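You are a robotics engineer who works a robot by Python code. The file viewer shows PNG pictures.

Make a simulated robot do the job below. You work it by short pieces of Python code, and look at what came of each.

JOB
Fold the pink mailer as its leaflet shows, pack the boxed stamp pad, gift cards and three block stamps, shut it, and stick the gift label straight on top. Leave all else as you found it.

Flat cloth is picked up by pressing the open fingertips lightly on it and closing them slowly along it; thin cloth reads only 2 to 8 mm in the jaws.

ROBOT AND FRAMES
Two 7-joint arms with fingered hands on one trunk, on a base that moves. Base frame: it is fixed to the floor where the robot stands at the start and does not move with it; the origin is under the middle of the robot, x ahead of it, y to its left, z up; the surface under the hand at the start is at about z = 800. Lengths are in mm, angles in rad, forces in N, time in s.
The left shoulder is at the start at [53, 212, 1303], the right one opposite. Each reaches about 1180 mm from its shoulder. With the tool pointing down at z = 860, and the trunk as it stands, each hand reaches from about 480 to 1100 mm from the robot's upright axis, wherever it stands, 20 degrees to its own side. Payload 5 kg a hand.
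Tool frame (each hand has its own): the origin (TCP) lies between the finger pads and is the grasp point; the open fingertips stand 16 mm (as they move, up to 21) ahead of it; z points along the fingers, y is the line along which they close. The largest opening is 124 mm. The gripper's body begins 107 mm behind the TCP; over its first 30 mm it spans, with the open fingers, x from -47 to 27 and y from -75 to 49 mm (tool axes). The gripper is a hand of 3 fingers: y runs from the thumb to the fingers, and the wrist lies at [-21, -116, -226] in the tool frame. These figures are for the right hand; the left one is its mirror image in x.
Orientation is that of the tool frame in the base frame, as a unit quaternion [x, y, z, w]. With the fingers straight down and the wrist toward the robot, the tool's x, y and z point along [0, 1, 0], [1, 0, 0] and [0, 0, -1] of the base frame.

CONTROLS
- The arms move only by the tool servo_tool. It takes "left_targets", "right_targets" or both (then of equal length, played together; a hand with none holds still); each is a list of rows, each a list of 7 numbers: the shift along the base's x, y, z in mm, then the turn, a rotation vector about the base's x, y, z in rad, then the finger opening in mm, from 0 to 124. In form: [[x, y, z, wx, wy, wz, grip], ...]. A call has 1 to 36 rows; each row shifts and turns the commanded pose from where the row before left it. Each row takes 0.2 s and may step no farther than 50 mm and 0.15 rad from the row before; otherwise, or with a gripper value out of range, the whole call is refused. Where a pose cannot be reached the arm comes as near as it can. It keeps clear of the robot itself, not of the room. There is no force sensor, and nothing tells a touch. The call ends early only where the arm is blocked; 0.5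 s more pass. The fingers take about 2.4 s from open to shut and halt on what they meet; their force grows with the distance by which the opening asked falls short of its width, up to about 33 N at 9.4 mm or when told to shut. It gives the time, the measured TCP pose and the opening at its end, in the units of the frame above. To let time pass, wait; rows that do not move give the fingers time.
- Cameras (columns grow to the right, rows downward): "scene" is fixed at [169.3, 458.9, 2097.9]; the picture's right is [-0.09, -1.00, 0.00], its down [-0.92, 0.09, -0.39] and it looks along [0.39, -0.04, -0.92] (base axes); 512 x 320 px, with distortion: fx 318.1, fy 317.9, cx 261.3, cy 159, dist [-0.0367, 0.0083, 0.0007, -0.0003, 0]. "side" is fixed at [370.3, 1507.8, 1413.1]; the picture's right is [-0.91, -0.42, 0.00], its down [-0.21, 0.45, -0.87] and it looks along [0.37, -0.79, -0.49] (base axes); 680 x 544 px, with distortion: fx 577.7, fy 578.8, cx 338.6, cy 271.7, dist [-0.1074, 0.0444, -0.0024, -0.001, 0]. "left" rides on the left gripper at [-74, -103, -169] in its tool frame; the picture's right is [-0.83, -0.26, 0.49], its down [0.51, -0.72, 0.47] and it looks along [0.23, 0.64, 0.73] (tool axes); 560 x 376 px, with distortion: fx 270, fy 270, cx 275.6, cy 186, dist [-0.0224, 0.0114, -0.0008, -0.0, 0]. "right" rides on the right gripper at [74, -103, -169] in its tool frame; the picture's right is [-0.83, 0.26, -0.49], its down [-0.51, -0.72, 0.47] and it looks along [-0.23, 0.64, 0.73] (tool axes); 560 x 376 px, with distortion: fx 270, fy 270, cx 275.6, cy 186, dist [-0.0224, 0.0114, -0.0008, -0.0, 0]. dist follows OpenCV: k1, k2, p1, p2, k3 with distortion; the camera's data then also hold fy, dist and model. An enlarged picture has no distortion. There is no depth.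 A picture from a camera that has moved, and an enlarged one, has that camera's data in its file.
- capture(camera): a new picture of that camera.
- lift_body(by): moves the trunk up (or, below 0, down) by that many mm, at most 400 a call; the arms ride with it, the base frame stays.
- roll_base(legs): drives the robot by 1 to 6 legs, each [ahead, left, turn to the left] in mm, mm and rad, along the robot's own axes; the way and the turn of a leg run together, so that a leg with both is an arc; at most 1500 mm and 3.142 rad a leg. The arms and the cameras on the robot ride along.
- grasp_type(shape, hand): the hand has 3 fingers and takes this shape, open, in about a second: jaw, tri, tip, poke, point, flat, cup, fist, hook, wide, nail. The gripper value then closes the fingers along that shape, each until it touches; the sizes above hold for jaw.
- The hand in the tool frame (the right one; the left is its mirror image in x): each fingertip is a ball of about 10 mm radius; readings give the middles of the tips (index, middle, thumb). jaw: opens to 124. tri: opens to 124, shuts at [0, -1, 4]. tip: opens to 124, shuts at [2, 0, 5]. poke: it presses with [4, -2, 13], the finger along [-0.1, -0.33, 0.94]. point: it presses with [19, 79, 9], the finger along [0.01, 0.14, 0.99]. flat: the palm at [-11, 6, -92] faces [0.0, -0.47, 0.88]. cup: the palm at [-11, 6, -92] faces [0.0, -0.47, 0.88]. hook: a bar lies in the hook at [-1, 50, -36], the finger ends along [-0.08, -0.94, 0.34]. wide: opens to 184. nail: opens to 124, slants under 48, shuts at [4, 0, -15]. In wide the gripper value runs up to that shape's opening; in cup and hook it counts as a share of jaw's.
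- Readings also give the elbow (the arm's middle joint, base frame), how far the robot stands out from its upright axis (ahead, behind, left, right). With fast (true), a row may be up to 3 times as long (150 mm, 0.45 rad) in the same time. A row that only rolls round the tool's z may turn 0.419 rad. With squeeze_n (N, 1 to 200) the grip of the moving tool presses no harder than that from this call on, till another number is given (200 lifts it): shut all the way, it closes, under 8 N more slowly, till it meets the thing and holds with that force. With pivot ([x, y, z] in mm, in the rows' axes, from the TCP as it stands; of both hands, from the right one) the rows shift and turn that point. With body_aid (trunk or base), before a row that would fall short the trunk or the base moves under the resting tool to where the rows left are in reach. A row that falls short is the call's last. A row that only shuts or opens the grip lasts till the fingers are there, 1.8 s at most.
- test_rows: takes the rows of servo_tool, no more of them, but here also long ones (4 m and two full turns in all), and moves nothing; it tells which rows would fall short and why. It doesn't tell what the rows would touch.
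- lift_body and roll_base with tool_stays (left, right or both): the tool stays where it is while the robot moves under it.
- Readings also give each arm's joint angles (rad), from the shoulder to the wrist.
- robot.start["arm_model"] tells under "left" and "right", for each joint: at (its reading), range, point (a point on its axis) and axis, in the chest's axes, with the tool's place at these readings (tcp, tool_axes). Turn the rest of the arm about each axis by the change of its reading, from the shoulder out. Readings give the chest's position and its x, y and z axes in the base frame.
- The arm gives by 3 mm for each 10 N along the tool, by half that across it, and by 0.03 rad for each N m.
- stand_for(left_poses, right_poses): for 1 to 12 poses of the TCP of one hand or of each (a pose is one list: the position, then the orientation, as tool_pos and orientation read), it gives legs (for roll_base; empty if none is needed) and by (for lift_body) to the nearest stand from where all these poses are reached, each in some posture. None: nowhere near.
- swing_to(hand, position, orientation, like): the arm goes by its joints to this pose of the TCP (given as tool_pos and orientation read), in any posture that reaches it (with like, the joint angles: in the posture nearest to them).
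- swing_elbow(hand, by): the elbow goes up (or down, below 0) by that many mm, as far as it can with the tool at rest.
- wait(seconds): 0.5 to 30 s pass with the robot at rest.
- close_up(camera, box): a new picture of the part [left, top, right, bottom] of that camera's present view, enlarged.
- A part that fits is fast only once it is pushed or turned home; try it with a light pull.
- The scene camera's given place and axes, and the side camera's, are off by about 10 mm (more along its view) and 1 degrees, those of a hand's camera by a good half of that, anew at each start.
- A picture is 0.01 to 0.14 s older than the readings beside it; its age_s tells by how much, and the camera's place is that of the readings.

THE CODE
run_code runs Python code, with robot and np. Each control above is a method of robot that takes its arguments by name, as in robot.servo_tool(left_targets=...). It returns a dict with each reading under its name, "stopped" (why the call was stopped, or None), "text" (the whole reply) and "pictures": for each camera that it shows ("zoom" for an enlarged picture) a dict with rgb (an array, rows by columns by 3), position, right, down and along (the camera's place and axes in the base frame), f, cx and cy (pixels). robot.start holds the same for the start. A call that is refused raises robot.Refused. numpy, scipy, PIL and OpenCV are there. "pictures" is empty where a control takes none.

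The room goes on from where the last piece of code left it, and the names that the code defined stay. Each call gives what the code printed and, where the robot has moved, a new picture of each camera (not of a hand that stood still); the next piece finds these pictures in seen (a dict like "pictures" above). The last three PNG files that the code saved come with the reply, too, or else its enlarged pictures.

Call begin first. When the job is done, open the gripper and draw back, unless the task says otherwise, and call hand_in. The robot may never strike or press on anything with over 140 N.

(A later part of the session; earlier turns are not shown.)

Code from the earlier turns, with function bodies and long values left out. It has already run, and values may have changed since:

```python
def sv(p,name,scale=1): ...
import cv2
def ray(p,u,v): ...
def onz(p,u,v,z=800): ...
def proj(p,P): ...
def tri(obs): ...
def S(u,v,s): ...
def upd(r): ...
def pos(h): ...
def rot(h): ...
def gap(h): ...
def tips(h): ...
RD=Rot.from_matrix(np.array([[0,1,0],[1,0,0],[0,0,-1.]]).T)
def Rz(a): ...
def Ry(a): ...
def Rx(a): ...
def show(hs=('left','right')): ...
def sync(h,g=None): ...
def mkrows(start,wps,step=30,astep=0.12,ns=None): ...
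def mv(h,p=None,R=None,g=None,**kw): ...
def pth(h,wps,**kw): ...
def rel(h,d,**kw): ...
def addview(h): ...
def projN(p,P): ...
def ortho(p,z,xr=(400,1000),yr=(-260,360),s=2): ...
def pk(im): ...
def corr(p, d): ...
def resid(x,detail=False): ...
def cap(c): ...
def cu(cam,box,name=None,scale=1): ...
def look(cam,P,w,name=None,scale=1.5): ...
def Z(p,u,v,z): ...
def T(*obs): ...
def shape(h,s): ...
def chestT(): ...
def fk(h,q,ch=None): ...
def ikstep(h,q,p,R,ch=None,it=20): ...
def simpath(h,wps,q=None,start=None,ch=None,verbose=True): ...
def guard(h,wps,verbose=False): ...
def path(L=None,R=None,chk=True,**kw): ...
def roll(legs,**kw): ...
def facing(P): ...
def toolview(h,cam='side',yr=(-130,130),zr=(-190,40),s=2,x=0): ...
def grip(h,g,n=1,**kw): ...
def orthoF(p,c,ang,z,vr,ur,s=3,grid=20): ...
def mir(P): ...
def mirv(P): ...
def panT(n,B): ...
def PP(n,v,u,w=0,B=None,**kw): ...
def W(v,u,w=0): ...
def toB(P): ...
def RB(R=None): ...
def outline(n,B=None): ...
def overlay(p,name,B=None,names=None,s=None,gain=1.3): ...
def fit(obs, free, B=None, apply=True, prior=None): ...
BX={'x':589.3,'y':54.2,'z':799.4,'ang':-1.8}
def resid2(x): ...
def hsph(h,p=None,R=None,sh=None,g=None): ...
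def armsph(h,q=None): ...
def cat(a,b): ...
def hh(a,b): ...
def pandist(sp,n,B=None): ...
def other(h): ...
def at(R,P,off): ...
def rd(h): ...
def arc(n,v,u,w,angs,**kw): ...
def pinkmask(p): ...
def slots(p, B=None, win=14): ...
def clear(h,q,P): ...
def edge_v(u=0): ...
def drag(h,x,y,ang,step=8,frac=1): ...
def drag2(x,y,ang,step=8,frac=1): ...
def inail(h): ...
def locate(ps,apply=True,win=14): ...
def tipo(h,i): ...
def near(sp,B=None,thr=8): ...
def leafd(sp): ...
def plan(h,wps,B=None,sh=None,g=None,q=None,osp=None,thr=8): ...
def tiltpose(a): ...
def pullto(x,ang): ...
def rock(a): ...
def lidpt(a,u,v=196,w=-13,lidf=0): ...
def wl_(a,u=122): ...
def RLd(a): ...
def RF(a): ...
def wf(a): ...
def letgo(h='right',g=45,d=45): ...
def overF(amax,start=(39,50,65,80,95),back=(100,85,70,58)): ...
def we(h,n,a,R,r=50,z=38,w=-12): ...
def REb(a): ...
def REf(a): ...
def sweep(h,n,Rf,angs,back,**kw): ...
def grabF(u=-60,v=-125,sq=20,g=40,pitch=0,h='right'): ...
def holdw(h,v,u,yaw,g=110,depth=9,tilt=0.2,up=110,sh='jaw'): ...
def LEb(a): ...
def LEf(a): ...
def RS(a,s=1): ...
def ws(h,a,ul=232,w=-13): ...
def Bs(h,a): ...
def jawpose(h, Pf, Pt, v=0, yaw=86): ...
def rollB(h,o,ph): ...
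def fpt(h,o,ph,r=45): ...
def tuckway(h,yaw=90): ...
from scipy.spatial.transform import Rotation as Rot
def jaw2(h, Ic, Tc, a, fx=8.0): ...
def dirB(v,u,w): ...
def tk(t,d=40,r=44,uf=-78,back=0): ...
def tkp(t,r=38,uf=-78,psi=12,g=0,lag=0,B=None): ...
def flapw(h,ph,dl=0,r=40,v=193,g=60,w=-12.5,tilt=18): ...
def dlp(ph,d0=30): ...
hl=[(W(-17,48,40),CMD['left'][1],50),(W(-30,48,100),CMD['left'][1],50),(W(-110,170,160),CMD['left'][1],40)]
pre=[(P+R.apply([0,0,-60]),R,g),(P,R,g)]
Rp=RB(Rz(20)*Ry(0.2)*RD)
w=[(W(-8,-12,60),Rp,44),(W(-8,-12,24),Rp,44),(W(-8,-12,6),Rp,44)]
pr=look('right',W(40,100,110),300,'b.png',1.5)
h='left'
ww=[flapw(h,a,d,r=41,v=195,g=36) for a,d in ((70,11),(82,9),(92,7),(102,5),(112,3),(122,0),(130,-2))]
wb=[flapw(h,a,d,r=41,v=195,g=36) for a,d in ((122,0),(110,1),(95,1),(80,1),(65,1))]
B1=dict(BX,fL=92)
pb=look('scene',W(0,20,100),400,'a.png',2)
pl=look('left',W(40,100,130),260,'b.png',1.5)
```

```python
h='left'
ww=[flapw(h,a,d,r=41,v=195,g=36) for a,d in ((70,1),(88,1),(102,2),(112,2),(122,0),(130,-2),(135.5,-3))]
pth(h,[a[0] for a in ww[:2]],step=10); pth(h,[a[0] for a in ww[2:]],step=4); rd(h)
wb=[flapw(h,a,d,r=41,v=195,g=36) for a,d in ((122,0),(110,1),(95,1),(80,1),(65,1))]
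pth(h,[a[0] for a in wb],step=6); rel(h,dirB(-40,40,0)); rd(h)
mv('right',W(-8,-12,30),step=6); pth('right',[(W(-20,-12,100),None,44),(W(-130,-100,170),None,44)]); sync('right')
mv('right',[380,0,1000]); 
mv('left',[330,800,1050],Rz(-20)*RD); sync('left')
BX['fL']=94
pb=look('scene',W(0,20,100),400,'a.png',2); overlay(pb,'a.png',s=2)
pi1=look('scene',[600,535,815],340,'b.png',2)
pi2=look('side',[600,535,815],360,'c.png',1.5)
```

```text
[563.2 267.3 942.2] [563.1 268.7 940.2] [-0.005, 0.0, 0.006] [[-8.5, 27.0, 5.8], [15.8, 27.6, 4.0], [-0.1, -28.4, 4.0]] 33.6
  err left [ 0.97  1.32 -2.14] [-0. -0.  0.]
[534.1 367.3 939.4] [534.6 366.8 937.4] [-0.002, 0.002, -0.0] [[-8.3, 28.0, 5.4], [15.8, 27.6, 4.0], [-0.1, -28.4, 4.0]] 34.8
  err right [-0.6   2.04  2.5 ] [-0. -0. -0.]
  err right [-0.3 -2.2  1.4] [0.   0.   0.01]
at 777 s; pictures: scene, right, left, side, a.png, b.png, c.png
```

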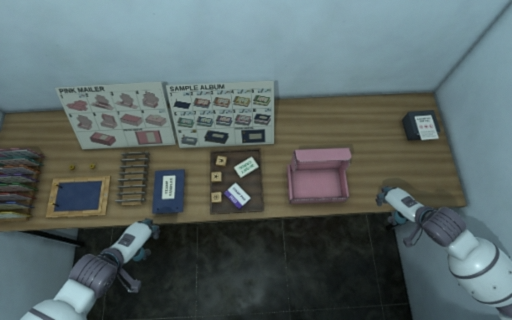

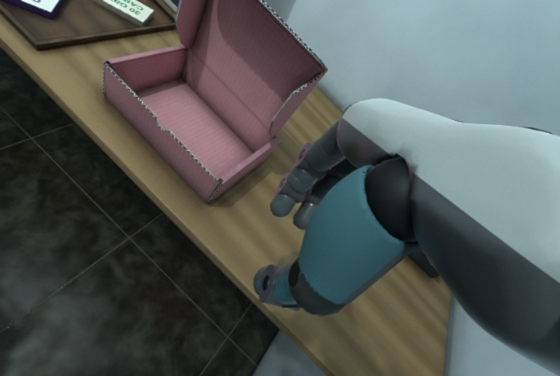

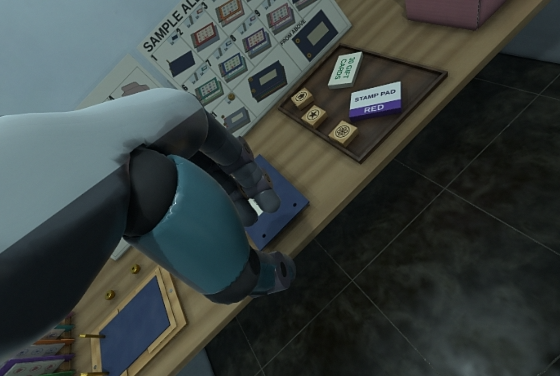

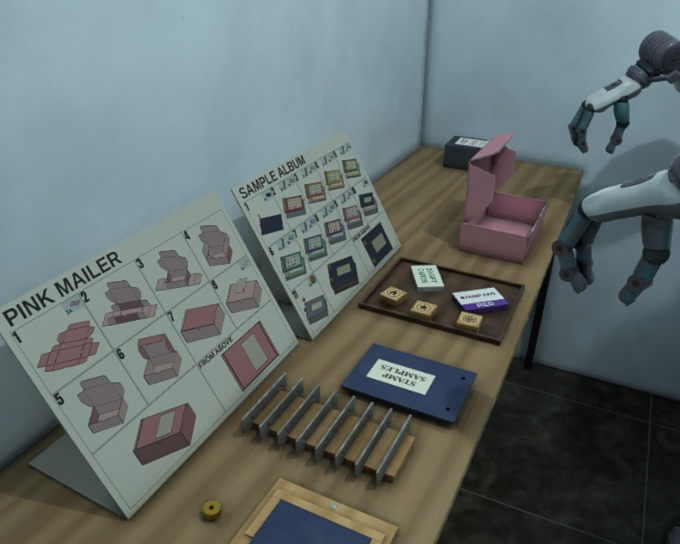

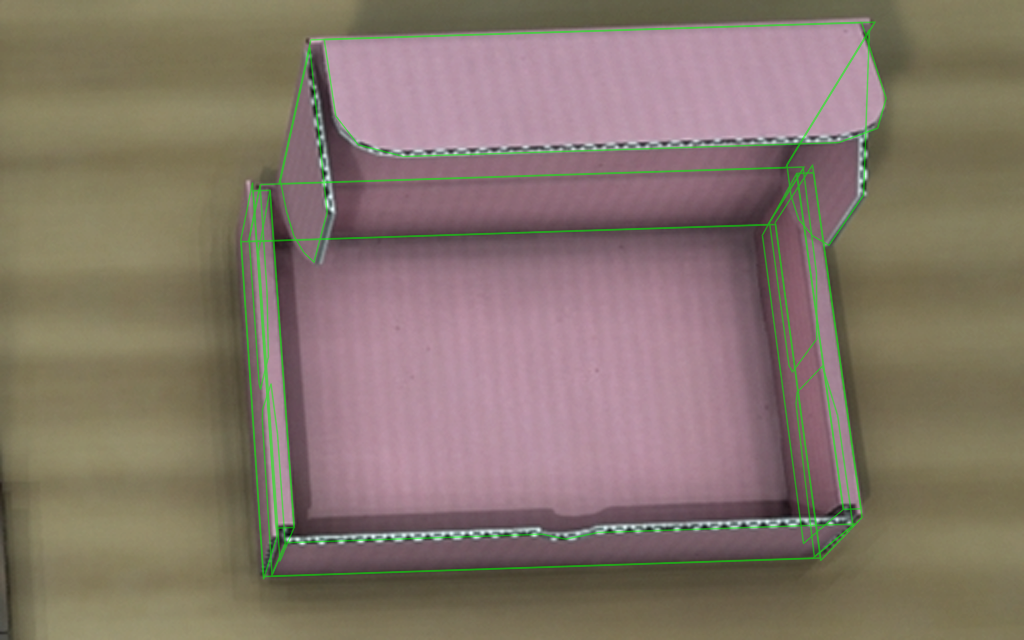

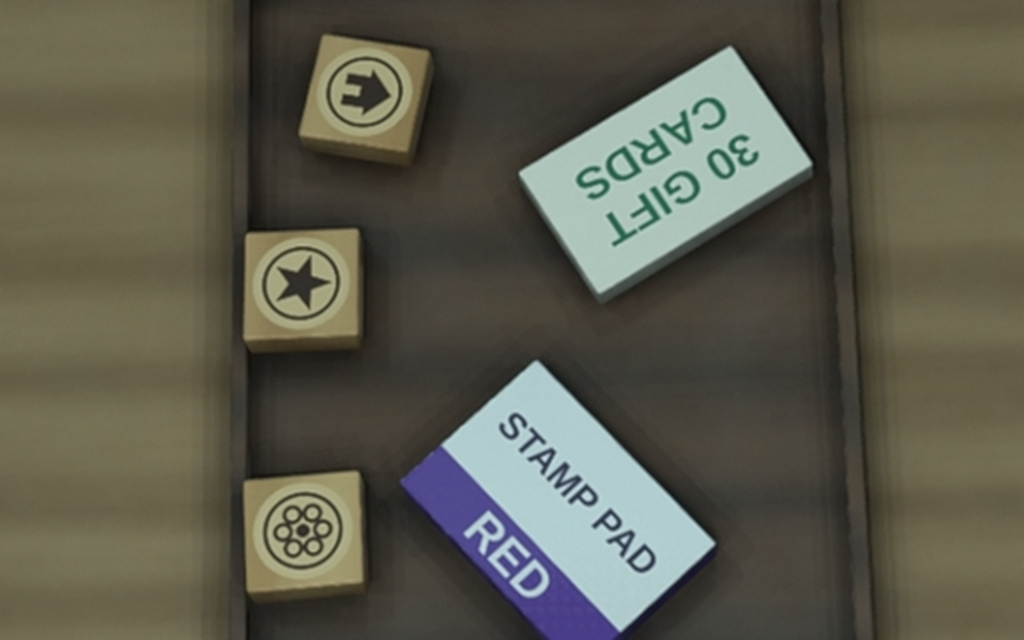

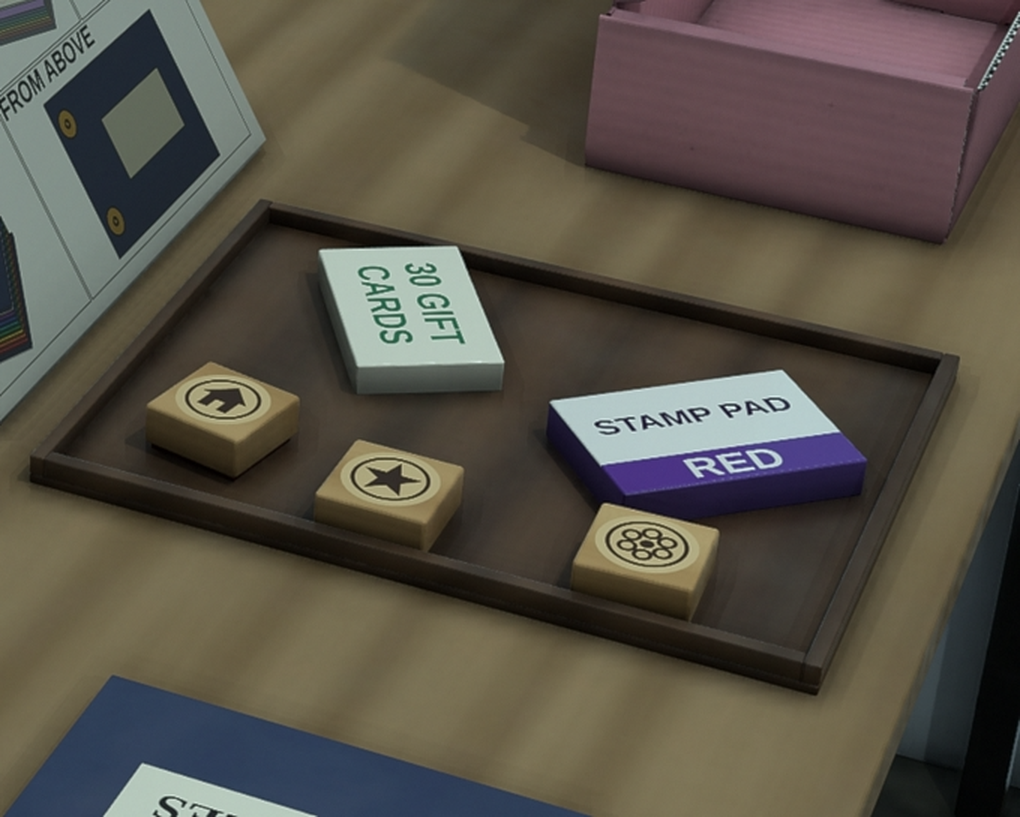

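```python
obs={'cards':[((519,173),(356,366)),((731,46),(319,250)),((813,163),(457,246)),((599,293),(503,362))],
'pad':[((401,482),(624,495)),((537,361),(549,401)),((716,544),(781,371))],
'house':[((324,34),(147,404)),((432,49),(211,362)),((411,152),(299,398)),((299,135),(236,442))],
'star':[((245,232),(316,492)),((358,229),(357,440)),((361,336),(463,457)),((245,339),(427,512))],
'flower':[((244,479),(572,560)),((360,471),(604,503)),((364,583),(719,529)),((247,591),(694,588))]}
IT={}
for k,v in obs.items():
    C=[T((pi1,*a),(pi2,*b)) for a,b in v]
    C=np.array([c[0] if isinstance(c,tuple) else c for c in C])
    if len(C)==3: C=np.vstack([C,C[0]+C[2]-C[1]])
    e1=(C[1]-C[0]+C[2]-C[3])/2; e2=(C[2]-C[1]+C[3]-C[0])/2
    IT[k]=dict(c=C.mean(0),e1=e1,e2=e2)
    print(k,np.round(C.mean(0),1),'e1',round(np.linalg.norm(e1),1),round(np.degrees(np.arctan2(e1[1],e1[0])),1),'e2',round(np.linalg.norm(e2),1),round(np.degrees(np.arctan2(e2[1],e2[0])),1),'z',np.round(C[:,2],1))
print(T((pi1,601,303),(pi2,502,389)), Z(pi2,357,392,804),Z(pi2,863,491,804), Z(pi2,236,479,804))
print(Z(pi2,31,459,812),Z(pi2,820,668,812),Z(pi2,958,357,812),Z(pi2,262,201,812),Z(pi2,817,693,800))
```

```text
cards [653.1 478.7 815.3] e1 89.4 -62.0 e2 54.4 -151.7 z [815.2 815.2 815.5 815.4]
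pad [529.3 524.  817. ] e1 63.2 -51.0 e2 91.2 -140.9 z [817.2 817.3 816.8 816.7]
house [689.1 583.4 820.8] e1 40.1 -103.6 e2 39.1 165.5 z [821.3 820.7 819.9 821.1]
star [618.3 608.3 823.1] e1 39.9 -92.0 e2 39.8 179.4 z [822.2 821.  823.9 825.2]
flower [529.  610.7 821.7] e1 39.6 -90.0 e2 39.7 -179.9 z [821.9 820.9 821.4 822.7]
(array([607.97, 505.25, 804.03]), array([0.1, 0.1])) [655.78 530.14 804.  ] [473.58 518.43 804.  ] [675.58 604.88 804.  ]
[741.53 635.26 812.  ] [464.63 641.74 812.  ] [457.97 424.   812.  ] [734.6  416.85 812.  ] [464.6  638.53 800.  ]
at 777 s; pictures: none, as the robot has not moved
```

```python
BX.update(fL=95.5,fR=95)
for g in (50,75):
    sp=hsph('left',np.zeros(3),Rot.identity(),'jaw',g)
    print(g,[(n,np.round(p).astype(int).tolist(),int(r)) for p,r,n in zip(*sp)])
def clr(h,v,u,yaw,g,z=18.5,B=None):
    sp=hsph(h,W(v,u,z),RB(Rz(yaw)*RD),'jaw',g)
    n=near(sp,B or BX,40); n.pop('base',0); n.pop('table',0)
    k=min(n,key=lambda a:n[a][0]); return n[k][0],k
for g,nm in((72,'pad'),(48,'stamp')):
  for yaw in (0,-90):
    print(nm,yaw)
    for v in (30,20,10,0,-10,-20,-30,-40):
        print(f'{v:4d}',' '.join('%4.0f%-4s'%clr('left',v,u,yaw,g) for u in (70,55,40,20,0,-20,-40,-55,-70)))
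```

```text
50 [('thumb0', [-14, -37, -110], 21), ('thumb0', [-14, -40, -98], 19), ('thumb0', [-13, -42, -86], 17), ('thumb0', [-12, -45, -74], 15), ('thumb0', [-12, -48, -62], 14), ('thumb1', [-12, -48, -62], 12), ('thumb1', [-10, -46, -52], 12), ('thumb1', [-8, -45, -42], 12), ('thumb1', [-6, -44, -32], 12), ('thumb1', [-4, -42, -22], 12), ('thumb2', [-4, -42, -22], 11), ('thumb2', [-3, -40, -14], 10), ('thumb2', [-1, -38, -5], 10), ('thumb2', [0, -36, 3], 10), ('index0', [-14, 36, -93], 12), ('index0', [-14, 38, -83], 11), ('index0', [-13, 39, -72], 11), ('index0', [-12, 41, -62], 11), ('index0', [-12, 43, -52], 11), ('index0', [-12, 45, -41], 11), ('index1', [-12, 45, -41], 11), ('index1', [-11, 44, -32], 10), ('index1', [-10, 42, -22], 10), ('index1', [-10, 41, -12], 10), ('index2', [-10, 41, -12], 10), ('index2', [-10, 38, -4], 10), ('index2', [-9, 35, 5], 9), ('mid0', [18, 42, -96], 12), ('mid0', [18, 46, -85], 12), ('mid0', [18, 51, -74], 12), ('mid0', [18, 55, -63], 12), ('mid0', [18, 59, -52], 12), ('mid0', [18, 64, -41], 12), ('mid1', [18, 64, -41], 12), ('mid1', [18, 60, -33], 11), ('mid1', [17, 57, -24], 11), ('mid1', [16, 54, -16], 11), ('mid1', [16, 50, -8], 11), ('mid2', [16, 50, -8], 11), ('mid2', [16, 42, -2], 10), ('mid2', [16, 34, 5], 9), ('palm', [20, -60, -142], 25), ('palm', [20, -46, -136], 23), ('palm', [20, -32, -129], 22), ('palm', [20, -18, -123], 21), ('palm', [20, -3, -117], 20), ('palm', [20, 11, -110], 19), ('palm', [20, 25, -104], 18), ('palm', [-10, -60, -142], 25), ('palm', [-10, -46, -136], 23), ('palm', [-10, -32, -129], 22), ('palm', [-10, -18, -123], 21), ('palm', [-10, -3, -117], 20), ('palm', [-10, 11, -110], 19), ('palm', [-10, 25, -104], 18), ('wrist', [22, -70, -165], 38), ('wrist', [22, -90, -192], 42), ('wrist', [52, -115, -227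], 50), ('wrist', [22, -115, -227], 50), ('wrist', [-8, -115, -227], 50), ('stalk', [-10, -100, -185], 10), ('stalk', [-26, -101, -182], 10), ('stalk', [-42, -102, -178], 10), ('stalk', [-58, -102, -175], 10), ('stalk', [-74, -103, -172], 10), ('cam', [-78, -108, -177], 24)]
75 [('thumb0', [-14, -37, -110], 21), ('thumb0', [-14, -40, -98], 19), ('thumb0', [-13, -44, -86], 17), ('thumb0', [-12, -48, -74], 15), ('thumb0', [-12, -51, -62], 14), ('thumb1', [-12, -51, -62], 12), ('thumb1', [-10, -51, -52], 12), ('thumb1', [-8, -51, -42], 12), ('thumb1', [-6, -52, -32], 12), ('thumb1', [-4, -52, -22], 12), ('thumb2', [-4, -52, -22], 11), ('thumb2', [-3, -51, -14], 10), ('thumb2', [-1, -49, -5], 10), ('thumb2', [0, -48, 3], 10), ('index0', [-14, 36, -93], 12), ('index0', [-14, 39, -83], 11), ('index0', [-13, 41, -73], 11), ('index0', [-12, 44, -63], 11), ('index0', [-12, 46, -53], 11), ('index0', [-12, 49, -42], 11), ('index1', [-12, 49, -42], 11), ('index1', [-11, 49, -33], 10), ('index1', [-10, 50, -23], 10), ('index1', [-10, 50, -13], 10), ('index2', [-10, 50, -13], 10), ('index2', [-10, 49, -4], 10), ('index2', [-9, 47, 4], 9), ('mid0', [18, 42, -96], 12), ('mid0', [18, 48, -86], 12), ('mid0', [18, 53, -75], 12), ('mid0', [18, 59, -65], 12), ('mid0', [18, 65, -54], 12), ('mid0', [18, 70, -44], 12), ('mid1', [18, 70, -44], 12), ('mid1', [18, 68, -35], 11), ('mid1', [17, 66, -26], 11), ('mid1', [16, 64, -18], 11), ('mid1', [16, 62, -9], 11), ('mid2', [16, 62, -9], 11), ('mid2', [16, 54, -2], 10), ('mid2', [16, 46, 5], 9), ('palm', [20, -60, -142], 25), ('palm', [20, -46, -136], 23), ('palm', [20, -32, -129], 22), ('palm', [20, -18, -123], 21), ('palm', [20, -3, -117], 20), ('palm', [20, 11, -110], 19), ('palm', [20, 25, -104], 18), ('palm', [-10, -60, -142], 25), ('palm', [-10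, -46, -136], 23), ('palm', [-10, -32, -129], 22), ('palm', [-10, -18, -123], 21), ('palm', [-10, -3, -117], 20), ('palm', [-10, 11, -110], 19), ('palm', [-10, 25, -104], 18), ('wrist', [22, -70, -165], 38), ('wrist', [22, -90, -192], 42), ('wrist', [52, -115, -227], 50), ('wrist', [22, -115, -227], 50), ('wrist', [-8, -115, -227], 50), ('stalk', [-10, -100, -185], 10), ('stalk', [-26, -101, -182], 10), ('stalk', [-42, -102, -178], 10), ('stalk', [-58, -102, -175], 10), ('stalk', [-74, -103, -172], 10), ('cam', [-78, -108, -177], 24)]
pad 0
  30  -12lid   -12lid   -12lid   -12lid   -12lid   -12lid   -12lid   -12lid   -12lid 
  20  -11fL    -10lid   -10lid   -10lid   -10lid   -10lid   -10lid   -10lid   -10lid 
  10  -12B     -12B     -12B     -12B     -12B     -12B     -12B     -12B     -12B   
   0   -8fL     -7B      -7B      -7B      -7B      -7B      -7B      -7B      -7B   
 -10   -7fL      3B       3B       3B       3B       3B       3B       3B       3B   
 -20   -7F      -7F      -7F      -7F      -7F      -7F      -7F      -7F      -7F   
 -30  -10F     -10F     -10F     -10F     -10F     -10F     -10F     -10F     -10F   
 -40   -0F      -0F      -0F      -0F      -0F      -0F      -0F      -0F      -0F   
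pad -90
  30  -22fL    -24fL    -32fL    -29fL    -32tuck  -39tuck  -42tuck  -42tuck  -42tuck
  20  -23fL    -23fL    -32fL    -27fL    -28tuck  -34tuck  -39tuck  -39tuck  -39tuck
  10  -23fL    -24fL    -30fL    -28fL    -28tuck  -38tuck  -38tuck  -38tuck  -38tuck
   0  -22fL    -24fL    -30fL    -28fL    -26tuck  -39tuck  -42tuck  -42tuck  -42tuck
 -10  -16fL    -18fL    -28fL    -28fL    -28tuck  -34tuck  -39tuck  -39tuck  -39tuck
 -20  -11oL    -11iL    -21fL    -20fL    -28tuck  -38tuck  -38tuck  -38tuck  -38tuck
 -30  -11oL    -11iL    -12fL    -12fL    -26tuck  -39tuck  -42tuck  -42tuck  -42tuck
 -40  -11oL    -11iL     -2fL     -6tuck  -23tuck  -34tuck  -39tuck  -39tuck  -39tuck
stamp 0
  30  -13lid   -13lid   -13lid   -13lid   -13lid   -13lid   -13lid   -13lid   -13lid 
  20  -12B     -12B     -12B     -12B     -12B     -12B     -12B     -12B     -12B   
  10  -10B     -10B     -10B     -10B     -10B     -10B     -10B     -10B     -10B   
   0   -8fL     -0B      -0B      -0B      -0B      -0B      -0B      -0B      -0B   
 -10   -7fL      7fL     10F      10B      10F      10F      10F      10F       3fR  
 -20   -1fL      0F       0F       0F       0F       0F       0F       0F       0F   
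 -30   -9F      -9F      -9F      -9F      -9F      -9F      -9F      -9F      -9F   
 -40  -11F     -11F     -11F     -11F     -11F     -11F     -11F     -11F     -11F   
stamp -90
  30  -22fL    -24fL    -32fL    -29fL    -32tuck  -39tuck  -42tuck  -42tuck  -42tuck
  20  -23fL    -23fL    -32fL    -27fL    -28tuck  -34tuck  -39tuck  -39tuck  -39tuck
  10  -23fL    -24fL    -30fL    -28fL    -28tuck  -38tuck  -38tuck  -38tuck  -38tuck
   0  -22fL    -24fL    -30fL    -28fL    -26tuck  -39tuck  -42tuck  -42tuck  -42tuck
 -10  -16fL    -18fL    -28fL    -28fL    -28tuck  -34tuck  -39tuck  -39tuck  -39tuck
 -20  -12eFL   -10fL    -21fL    -20fL    -28tuck  -38tuck  -38tuck  -38tuck  -38tuck
 -30  -12eFL    -5iL    -12fL    -12fL    -26tuck  -39tuck  -42tuck  -42tuck  -42tuck
 -40  -12eFL    -5iL     -2fL     -6tuck  -23tuck  -34tuck  -39tuck  -39tuck  -39tuck
at 777 s; pictures: none, as the robot has not moved
```

```python
import itertools,time
def rect(v,u,yaw,a,b):  # a along closing dir, b across
    c,s=np.cos(np.radians(yaw)),np.sin(np.radians(yaw))
    return np.array([[v+c*i*a/2-s*j*b/2,u+s*i*a/2+c*j*b/2] for i,j in((1,1),(1,-1),(-1,-1),(-1,1))])
def dpr(P,it):
    v,u,yaw,a,b=it[:5]; c,s=np.cos(np.radians(yaw)),np.sin(np.radians(yaw))
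    d=P-[v,u]; x=np.abs(d[:,0]*c+d[:,1]*s)-a/2; y=np.abs(-d[:,0]*s+d[:,1]*c)-b/2
    return np.hypot(np.maximum(x,0),np.maximum(y,0))+np.minimum(np.maximum(x,y),0)
def outl(it):
    r=rect(*it[:5]); return np.vstack([r[i]+(r[(i+1)%4]-r[i])*t for i in range(4) for t in np.linspace(0,1,6)[:-1]])
def hpose(v,u,yaw,z): 
    R=RB(Rz(yaw)*RD); return (W(v,u,z)-R.apply([3.5,0,0]),R)
def cands(a,b,g,yaws,vs,us):
    out=[]
    for yaw in yaws:
        for v in vs:
            for u in us:
                r=rect(v,u,yaw,a,b)
                m=min(94-np.abs(r[:,1]).max(),r[:,0].min()+64,72-r[:,0].max())
                if m<2: continue
                cl=[]
                for z in (18.5,55,92):
                    P,R=hpose(v,u,yaw,z); sp=hsph('left',P,R,'jaw',g); n=near(sp,BX,15); n.pop('base',0); n.pop('table',0)
                    cl.append(min([x[0] for x in n.values()]+[15]))
                    if cl[-1]<3: break
                    if z==18.5:
                        Q=np.array([toB(p) for p in sp[0]]); k=Q[:,2]-sp[1]<24; low=(Q[k,:2],sp[1][k])
                if min(cl)>=3: out.append(dict(it=(v,u,yaw,a,b),m=min(m+2,min(cl)),cl=min(cl),low=low,o=outl((v,u,yaw,a,b))))
    return out
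t0=time.time()
CP=cands(63.2,91.2,72,(-30,-15,0,15,30),(-18,-14,-10,-6),(-46,-40,-34,-28))
print(time.time()-t0,[(c['it'][:3],c['cl']) for c in CP])
CS=cands(40,40,50,(-45,-30,-15,0,15,30,45,60),range(-36,25,8),range(14,75,8))
print(time.time()-t0,len(CS))
for yaw in (-45,-30,-15,0,15,30,45,60): print(yaw,[c['it'][:2] for c in CS if c['it'][2]==yaw])
```

```text
1.0744526386260986 [((-10, -34, -30), 4.8), ((-10, -28, -30), 4.8), ((-10, -34, 15), 6.8), ((-10, -28, 15), 6.8), ((-6, -34, 15), 4.8), ((-6, -28, 15), 4.8), ((-10, -34, 30), 13.7), ((-10, -28, 30), 13.7), ((-6, -34, 30), 13.8), ((-6, -28, 30), 13.8)]
12.509125471115112 109
-45 [(-20, 14), (-20, 22), (-20, 30), (-20, 38), (-20, 46), (-20, 54), (-20, 62), (-12, 14), (-12, 22), (-12, 30), (-12, 38), (-12, 46), (-12, 54), (-12, 62), (-4, 14), (-4, 22), (-4, 30), (-4, 38), (-4, 46), (-4, 54), (-4, 62), (4, 14), (4, 22), (4, 30), (4, 38), (4, 46), (4, 54)]
-30 [(-12, 14), (-12, 22), (-12, 30), (-12, 38), (-12, 46), (-12, 54), (-12, 62), (-4, 14), (-4, 22), (-4, 30), (-4, 38), (-4, 46), (-4, 54), (-4, 62)]
-15 [(-12, 14), (-12, 22), (-12, 30), (-12, 38), (-12, 46), (-12, 54), (-12, 62)]
0 [(-12, 14), (-12, 22), (-12, 30), (-12, 38), (-12, 46), (-12, 54), (-12, 62)]
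15 [(-20, 14), (-20, 22), (-20, 30), (-20, 38), (-20, 46), (-20, 54), (-12, 14), (-12, 22), (-12, 30), (-12, 38), (-12, 46), (-12, 54), (-4, 14), (-4, 22), (-4, 30), (-4, 38), (-4, 46), (-4, 54)]
30 [(-28, 14), (-28, 22), (-28, 30), (-28, 38), (-20, 14), (-20, 22), (-20, 30), (-20, 38), (-12, 14), (-12, 22), (-12, 30), (-12, 38), (-4, 14), (-4, 22), (-4, 30), (-4, 38), (4, 14), (4, 22), (4, 30), (4, 38)]
45 [(-28, 14), (-28, 22), (-28, 30), (-20, 14), (-20, 22), (-12, 14), (-12, 22), (-4, 14), (-4, 22), (-4, 30), (4, 14), (4, 22), (4, 30)]
60 [(-28, 14), (-28, 22), (-20, 14)]
at 777 s; pictures: none, as the robot has not moved
```

```python
def gpose(k,yaw,z):
    R=Rz(yaw)*RD; c=IT[k]['c']; return (np.array([c[0],c[1],z])-R.apply([3.5,0,0]),R)
def ovit(p,name,ks=None,s=1.5):
    im=np.clip(np.asarray(p['rgb']).astype(float)*1.3,0,255).astype(np.uint8)
    im=cv2.resize(im,None,fx=s,fy=s,interpolation=cv2.INTER_CUBIC)
    for k in ks or IT:
        d=IT[k]; C=np.array([d['c']+i*d['e1']/2+j*d['e2']/2 for i,j in((1,1),(1,-1),(-1,-1),(-1,1))])
        uv=(projN(p,C)+0.5)*s-0.5
        cv2.polylines(im,[np.round(uv).astype(np.int32)],True,(0,255,0),1)
    from PIL import Image; Image.fromarray(im).save(name)
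h='left'
P,R=gpose('pad',-51,860)
plan(h,[(P+[0,0,80],R,86),(P,R,86),(P-[0,0,40],R,86)])
pth(h,[(P+[0,0,80],R,86)]); sync(h,86); mv(h,P,R,86); rd(h)
pl=look('left',[535,530,815],240,'a.png',1.5); ovit(pl,'a.png')
ps=look('side',[535,530,830],240,'b.png',1.5); ovit(ps,'b.png')
```

```text
0 [527. 522. 940.] q [ 1.9  1.2 -1.1 -0.1]     {}
1 [527. 522. 860.] q [ 1.8  1.2 -1.  -0.1]     {}
2 [527. 522. 820.] q [ 1.8  1.2 -0.9 -0.2]     {'table': (5.7, 'mid2')}
  err left [ 1.51 -0.4  -3.  ] [ 0.   -0.   -0.01]
  err left [-0.59  0.9   3.2 ] [0. 0. 0.]
[526.6 521.8 860. ] [526.  522.7 863.2] [0.002, 0.001, 0.003] [[-8.4, 52.0, 4.7], [16.4, 52.3, 4.4], [0.9, -54.1, 4.2]] 88.0
at 781 s; pictures: scene, left, side, a.png, b.png
```

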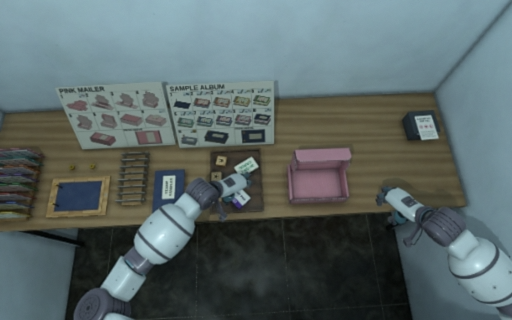

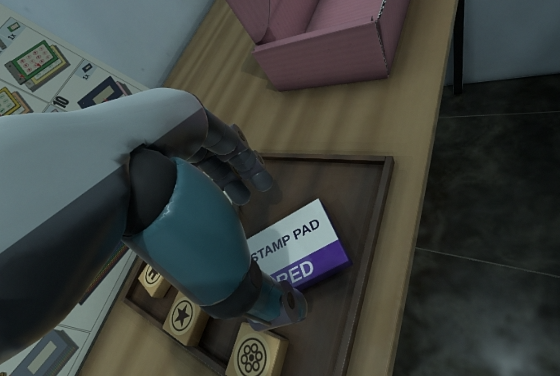

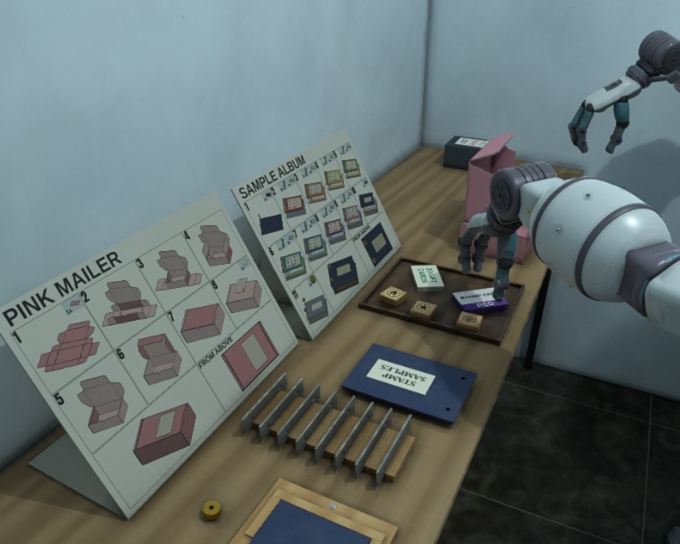

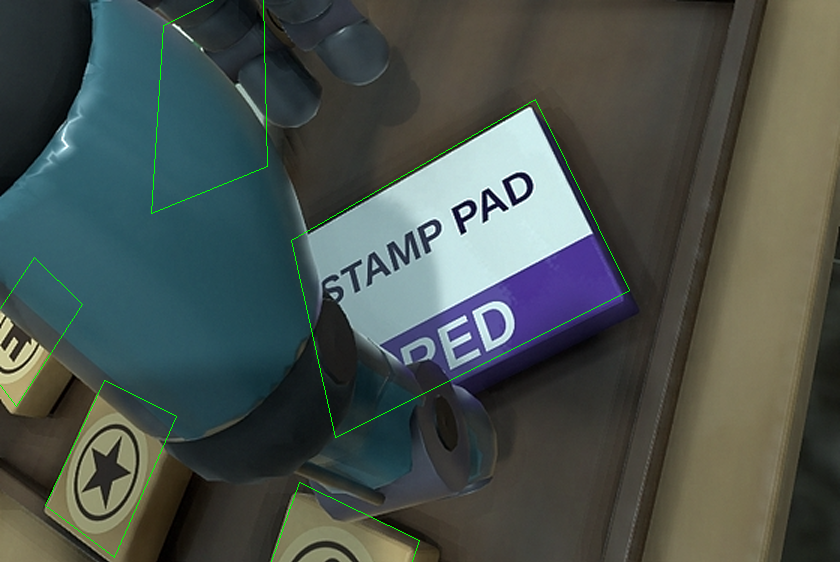

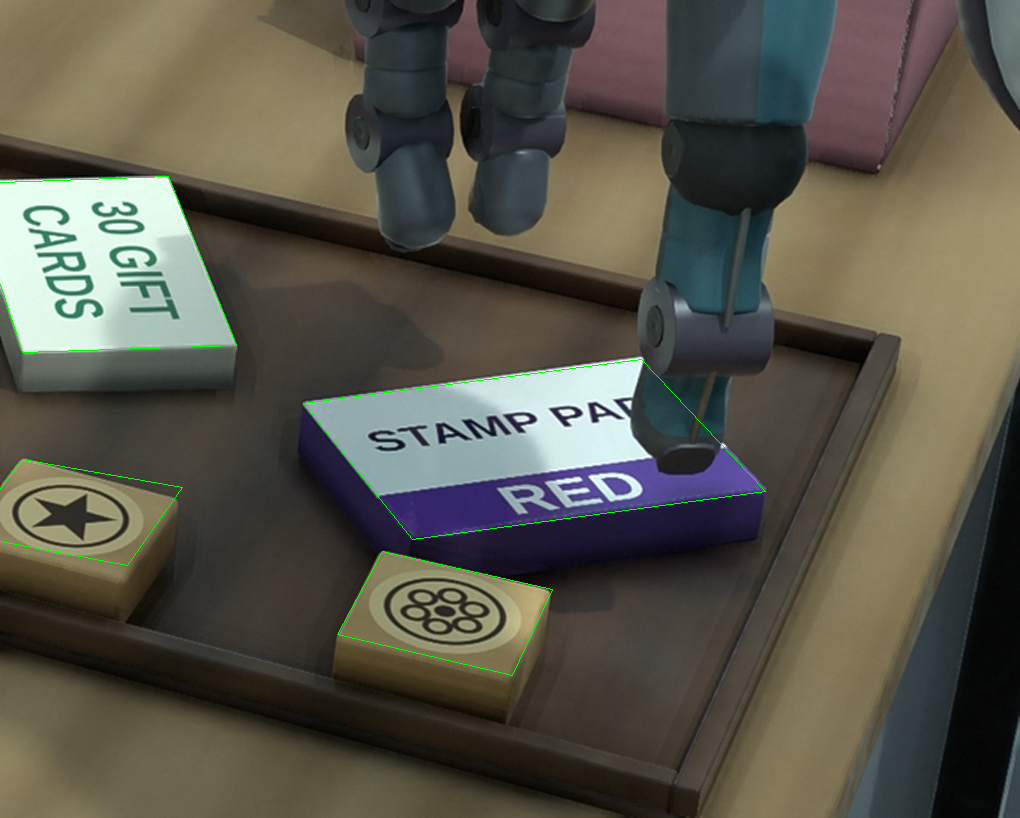

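```python
h='left'
sync(h,84)
P,R=gpose('pad',-51,819.5)
mv(h,P+[0,0,10],R,84,step=10); rd(h); mv(h,P,R,84,step=3); rd(h)
print(grip(h,0,squeeze_n=14)); rd(h)
rel(h,[0,0,25],step=5); rd(h)
ps=look('side',[535,530,830],240,'b.png',1.5)
```

```text
[526.6 521.8 829.5] [526.1 519.9 828.1] [-0.007, 0.002, 0.003] [[-7.4, 50.8, 5.1], [16.4, 52.3, 4.4], [0.1, -53.1, 3.6]] 85.8
[526.6 521.8 819.5] [526.2 521.4 819.8] [-0.006, -0.0, 0.003] [[-7.4, 50.8, 5.1], [16.4, 52.3, 4.4], [0.1, -53.1, 3.6]] 85.8
74.4
[526.6 521.8 819.5] [525.8 521.5 819.7] [-0.004, 0.001, 0.003] [[-7.3, 43.6, 4.5], [16.9, 44.3, 5.9], [0.3, -49.4, 4.0]] 74.4
[526.6 521.8 844.5] [526.  521.6 844.5] [-0.004, 0.001, 0.003] [[-8.1, 34.7, 4.9], [15.3, 35.6, 5.4], [-0.1, -44.2, 2.8]] 56.7
at 785 s; pictures: scene, left, side, b.png
```

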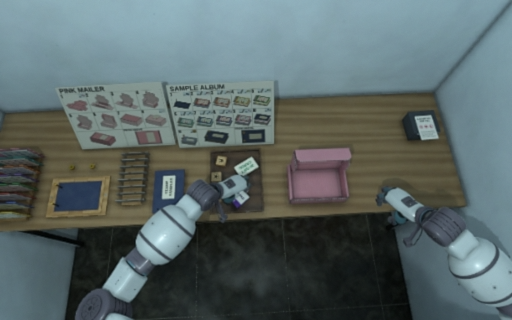

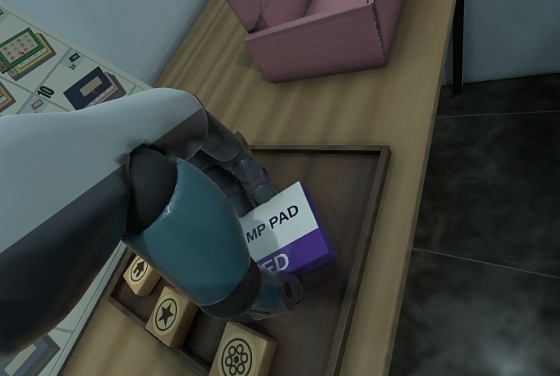

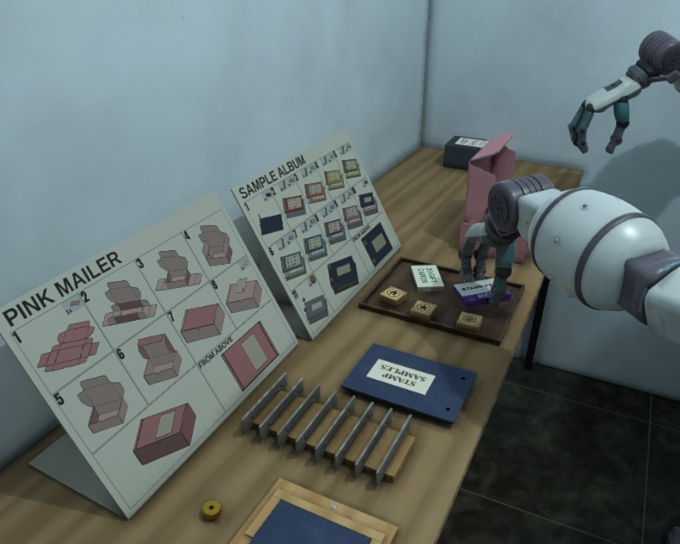

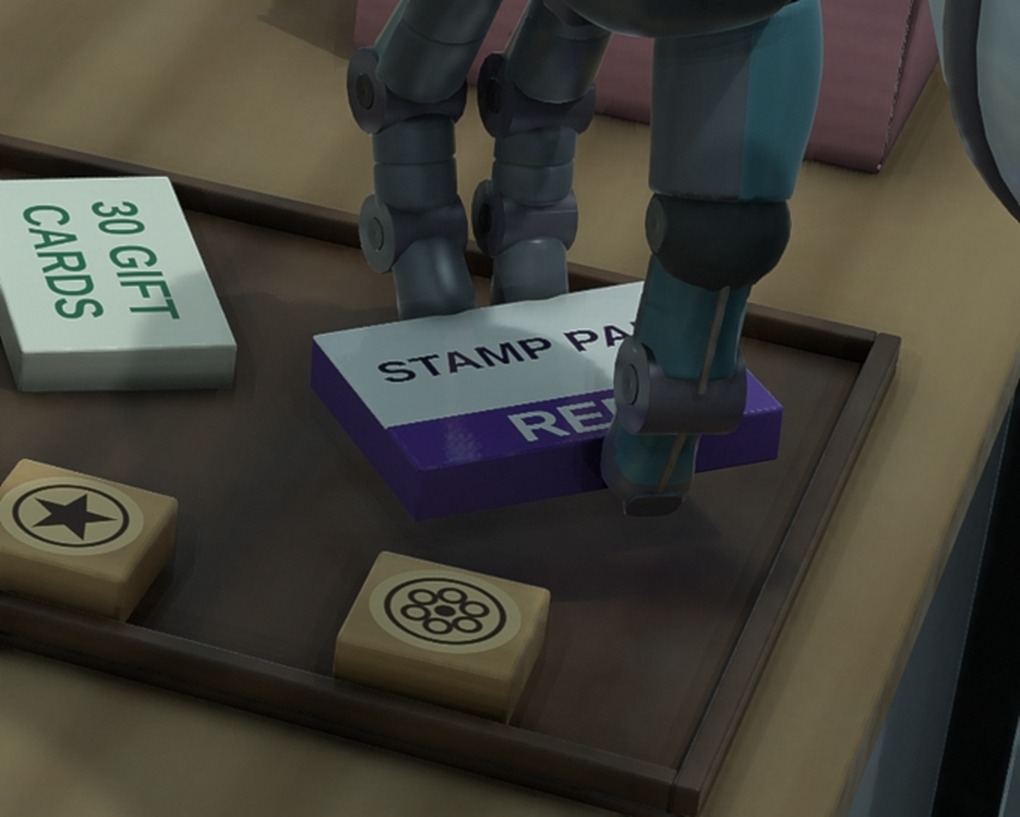

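```python
h='left'
print(grip(h,0,squeeze_n=14)); rd(h)
pl=look('left',[525,520,835],170,'a.png',1.5)
ps=look('side',[535,530,830],240,'b.png',1.5)
print(pos(h),tips(h))
```

```text
56.7
[526.6 521.8 844.5] [526.2 521.8 844.5] [-0.007, 0.002, 0.003] [[-8.1, 34.7, 4.9], [15.3, 35.6, 5.4], [-0.1, -44.2, 2.8]] 56.7
[526.2 521.8 844.5] [[541.82 489.74 839.8 ]
 [560.53 503.82 839.17]
 [498.21 555.99 841.51]]
at 786 s; pictures: scene, side, a.png, b.png
```

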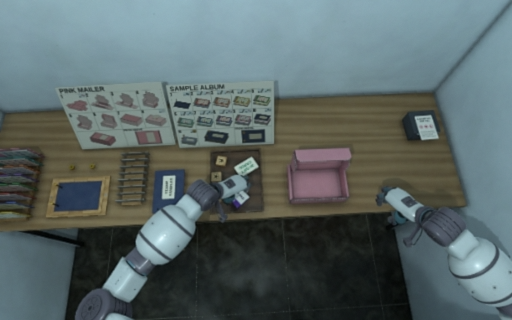

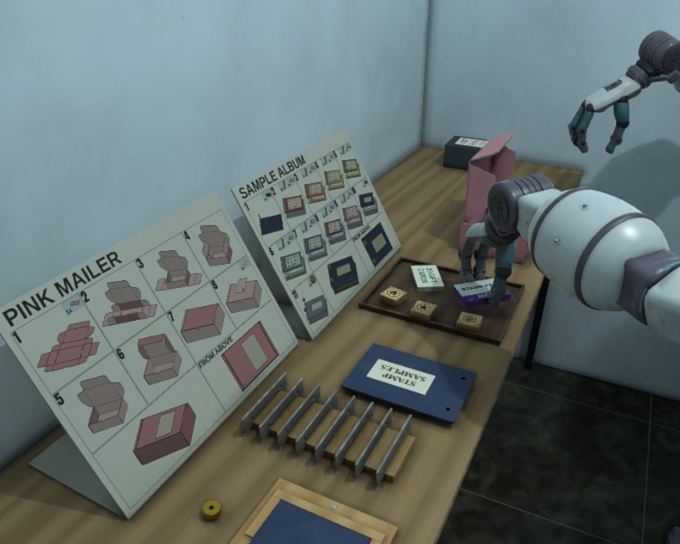

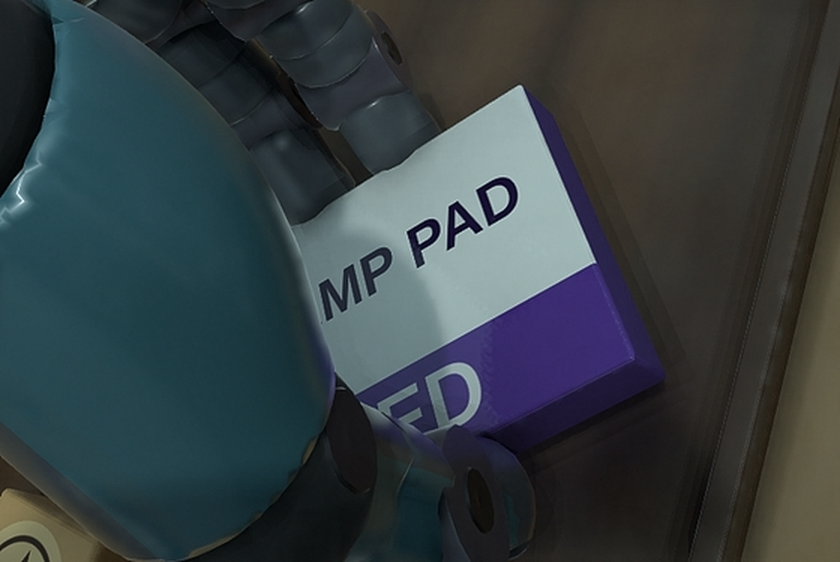

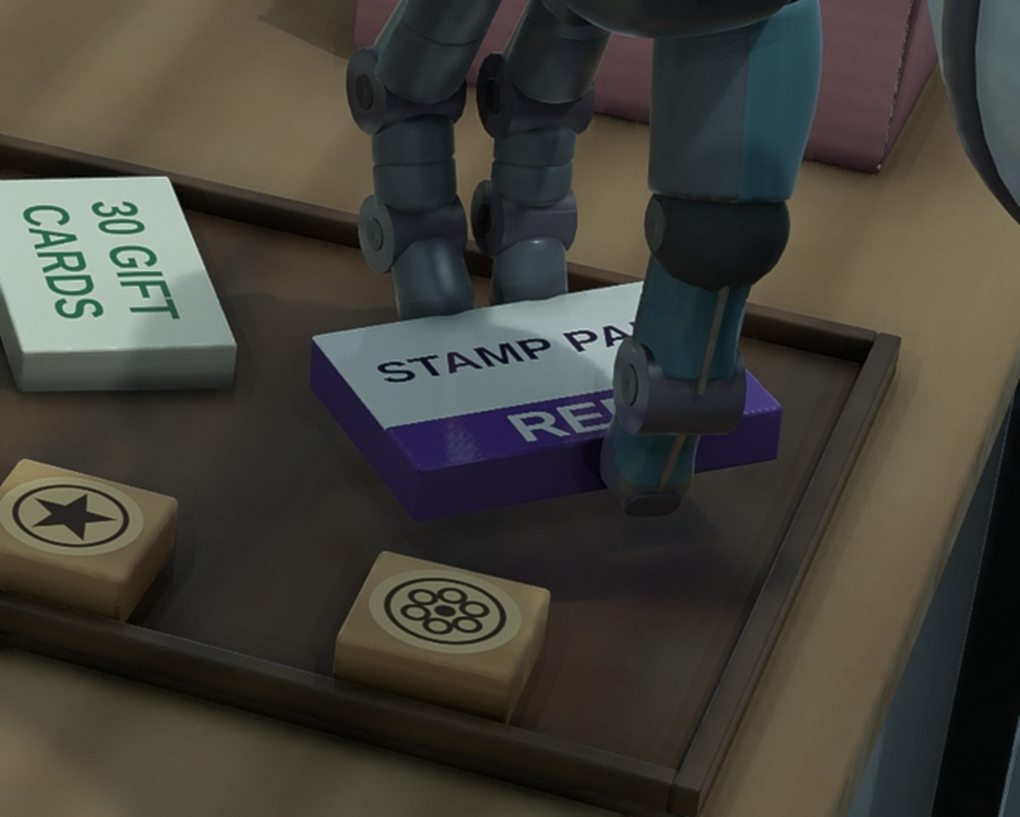

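```python
h='left'
print('P4',T((pl,634,359),(ps,782,407)))
P,R=gpose('pad',-51,826); mv(h,P,R,0,step=4); rd(h)
print(grip(h,72,squeeze_n=25))
mv(h,P-[0,0,5],R,72,step=3); rd(h)
print(grip(h,0,squeeze_n=22),grip(h,0,squeeze_n=22)); rd(h)
ps=look('side',[535,530,830],240,'c.png',1.2)
if gap(h)<64:
    rel(h,[0,0,25],step=5); rd(h)
pl=look('left',[525,520,835],170,'a.png',1.5)
ps=look('side',[535,530,830],240,'b.png',1.5)
```

```text
P4 (array([472.25, 528.33, 845.29]), array([0.2, 0.2]))
[526.6 521.8 826. ] [525.9 521.3 825.9] [-0.007, 0.002, 0.003] [[-8.1, 34.7, 4.9], [15.3, 35.6, 5.4], [-0.1, -44.2, 2.8]] 56.7
72.0
[526.6 521.8 821. ] [525.3 520.5 819.9] [-0.007, 0.002, 0.003] [[-8.7, 44.7, 5.3], [15.7, 46.1, 4.9], [0.1, -46.8, 2.6]] 71.8
57.8 57.2
[526.6 521.8 821. ] [525.4 520.6 819.8] [-0.007, 0.002, 0.003] [[-7.7, 37.3, 5.3], [16.2, 38.6, 5.5], [0.3, -39.7, 3.0]] 57.2
[526.6 521.8 846. ] [527.1 521.  844.5] [-0.004, 0.001, 0.003] [[-7.7, 37.3, 5.3], [16.2, 38.6, 5.5], [0.3, -39.7, 3.0]] 57.2
at 792 s; pictures: scene, side, c.png, a.png, b.png
```

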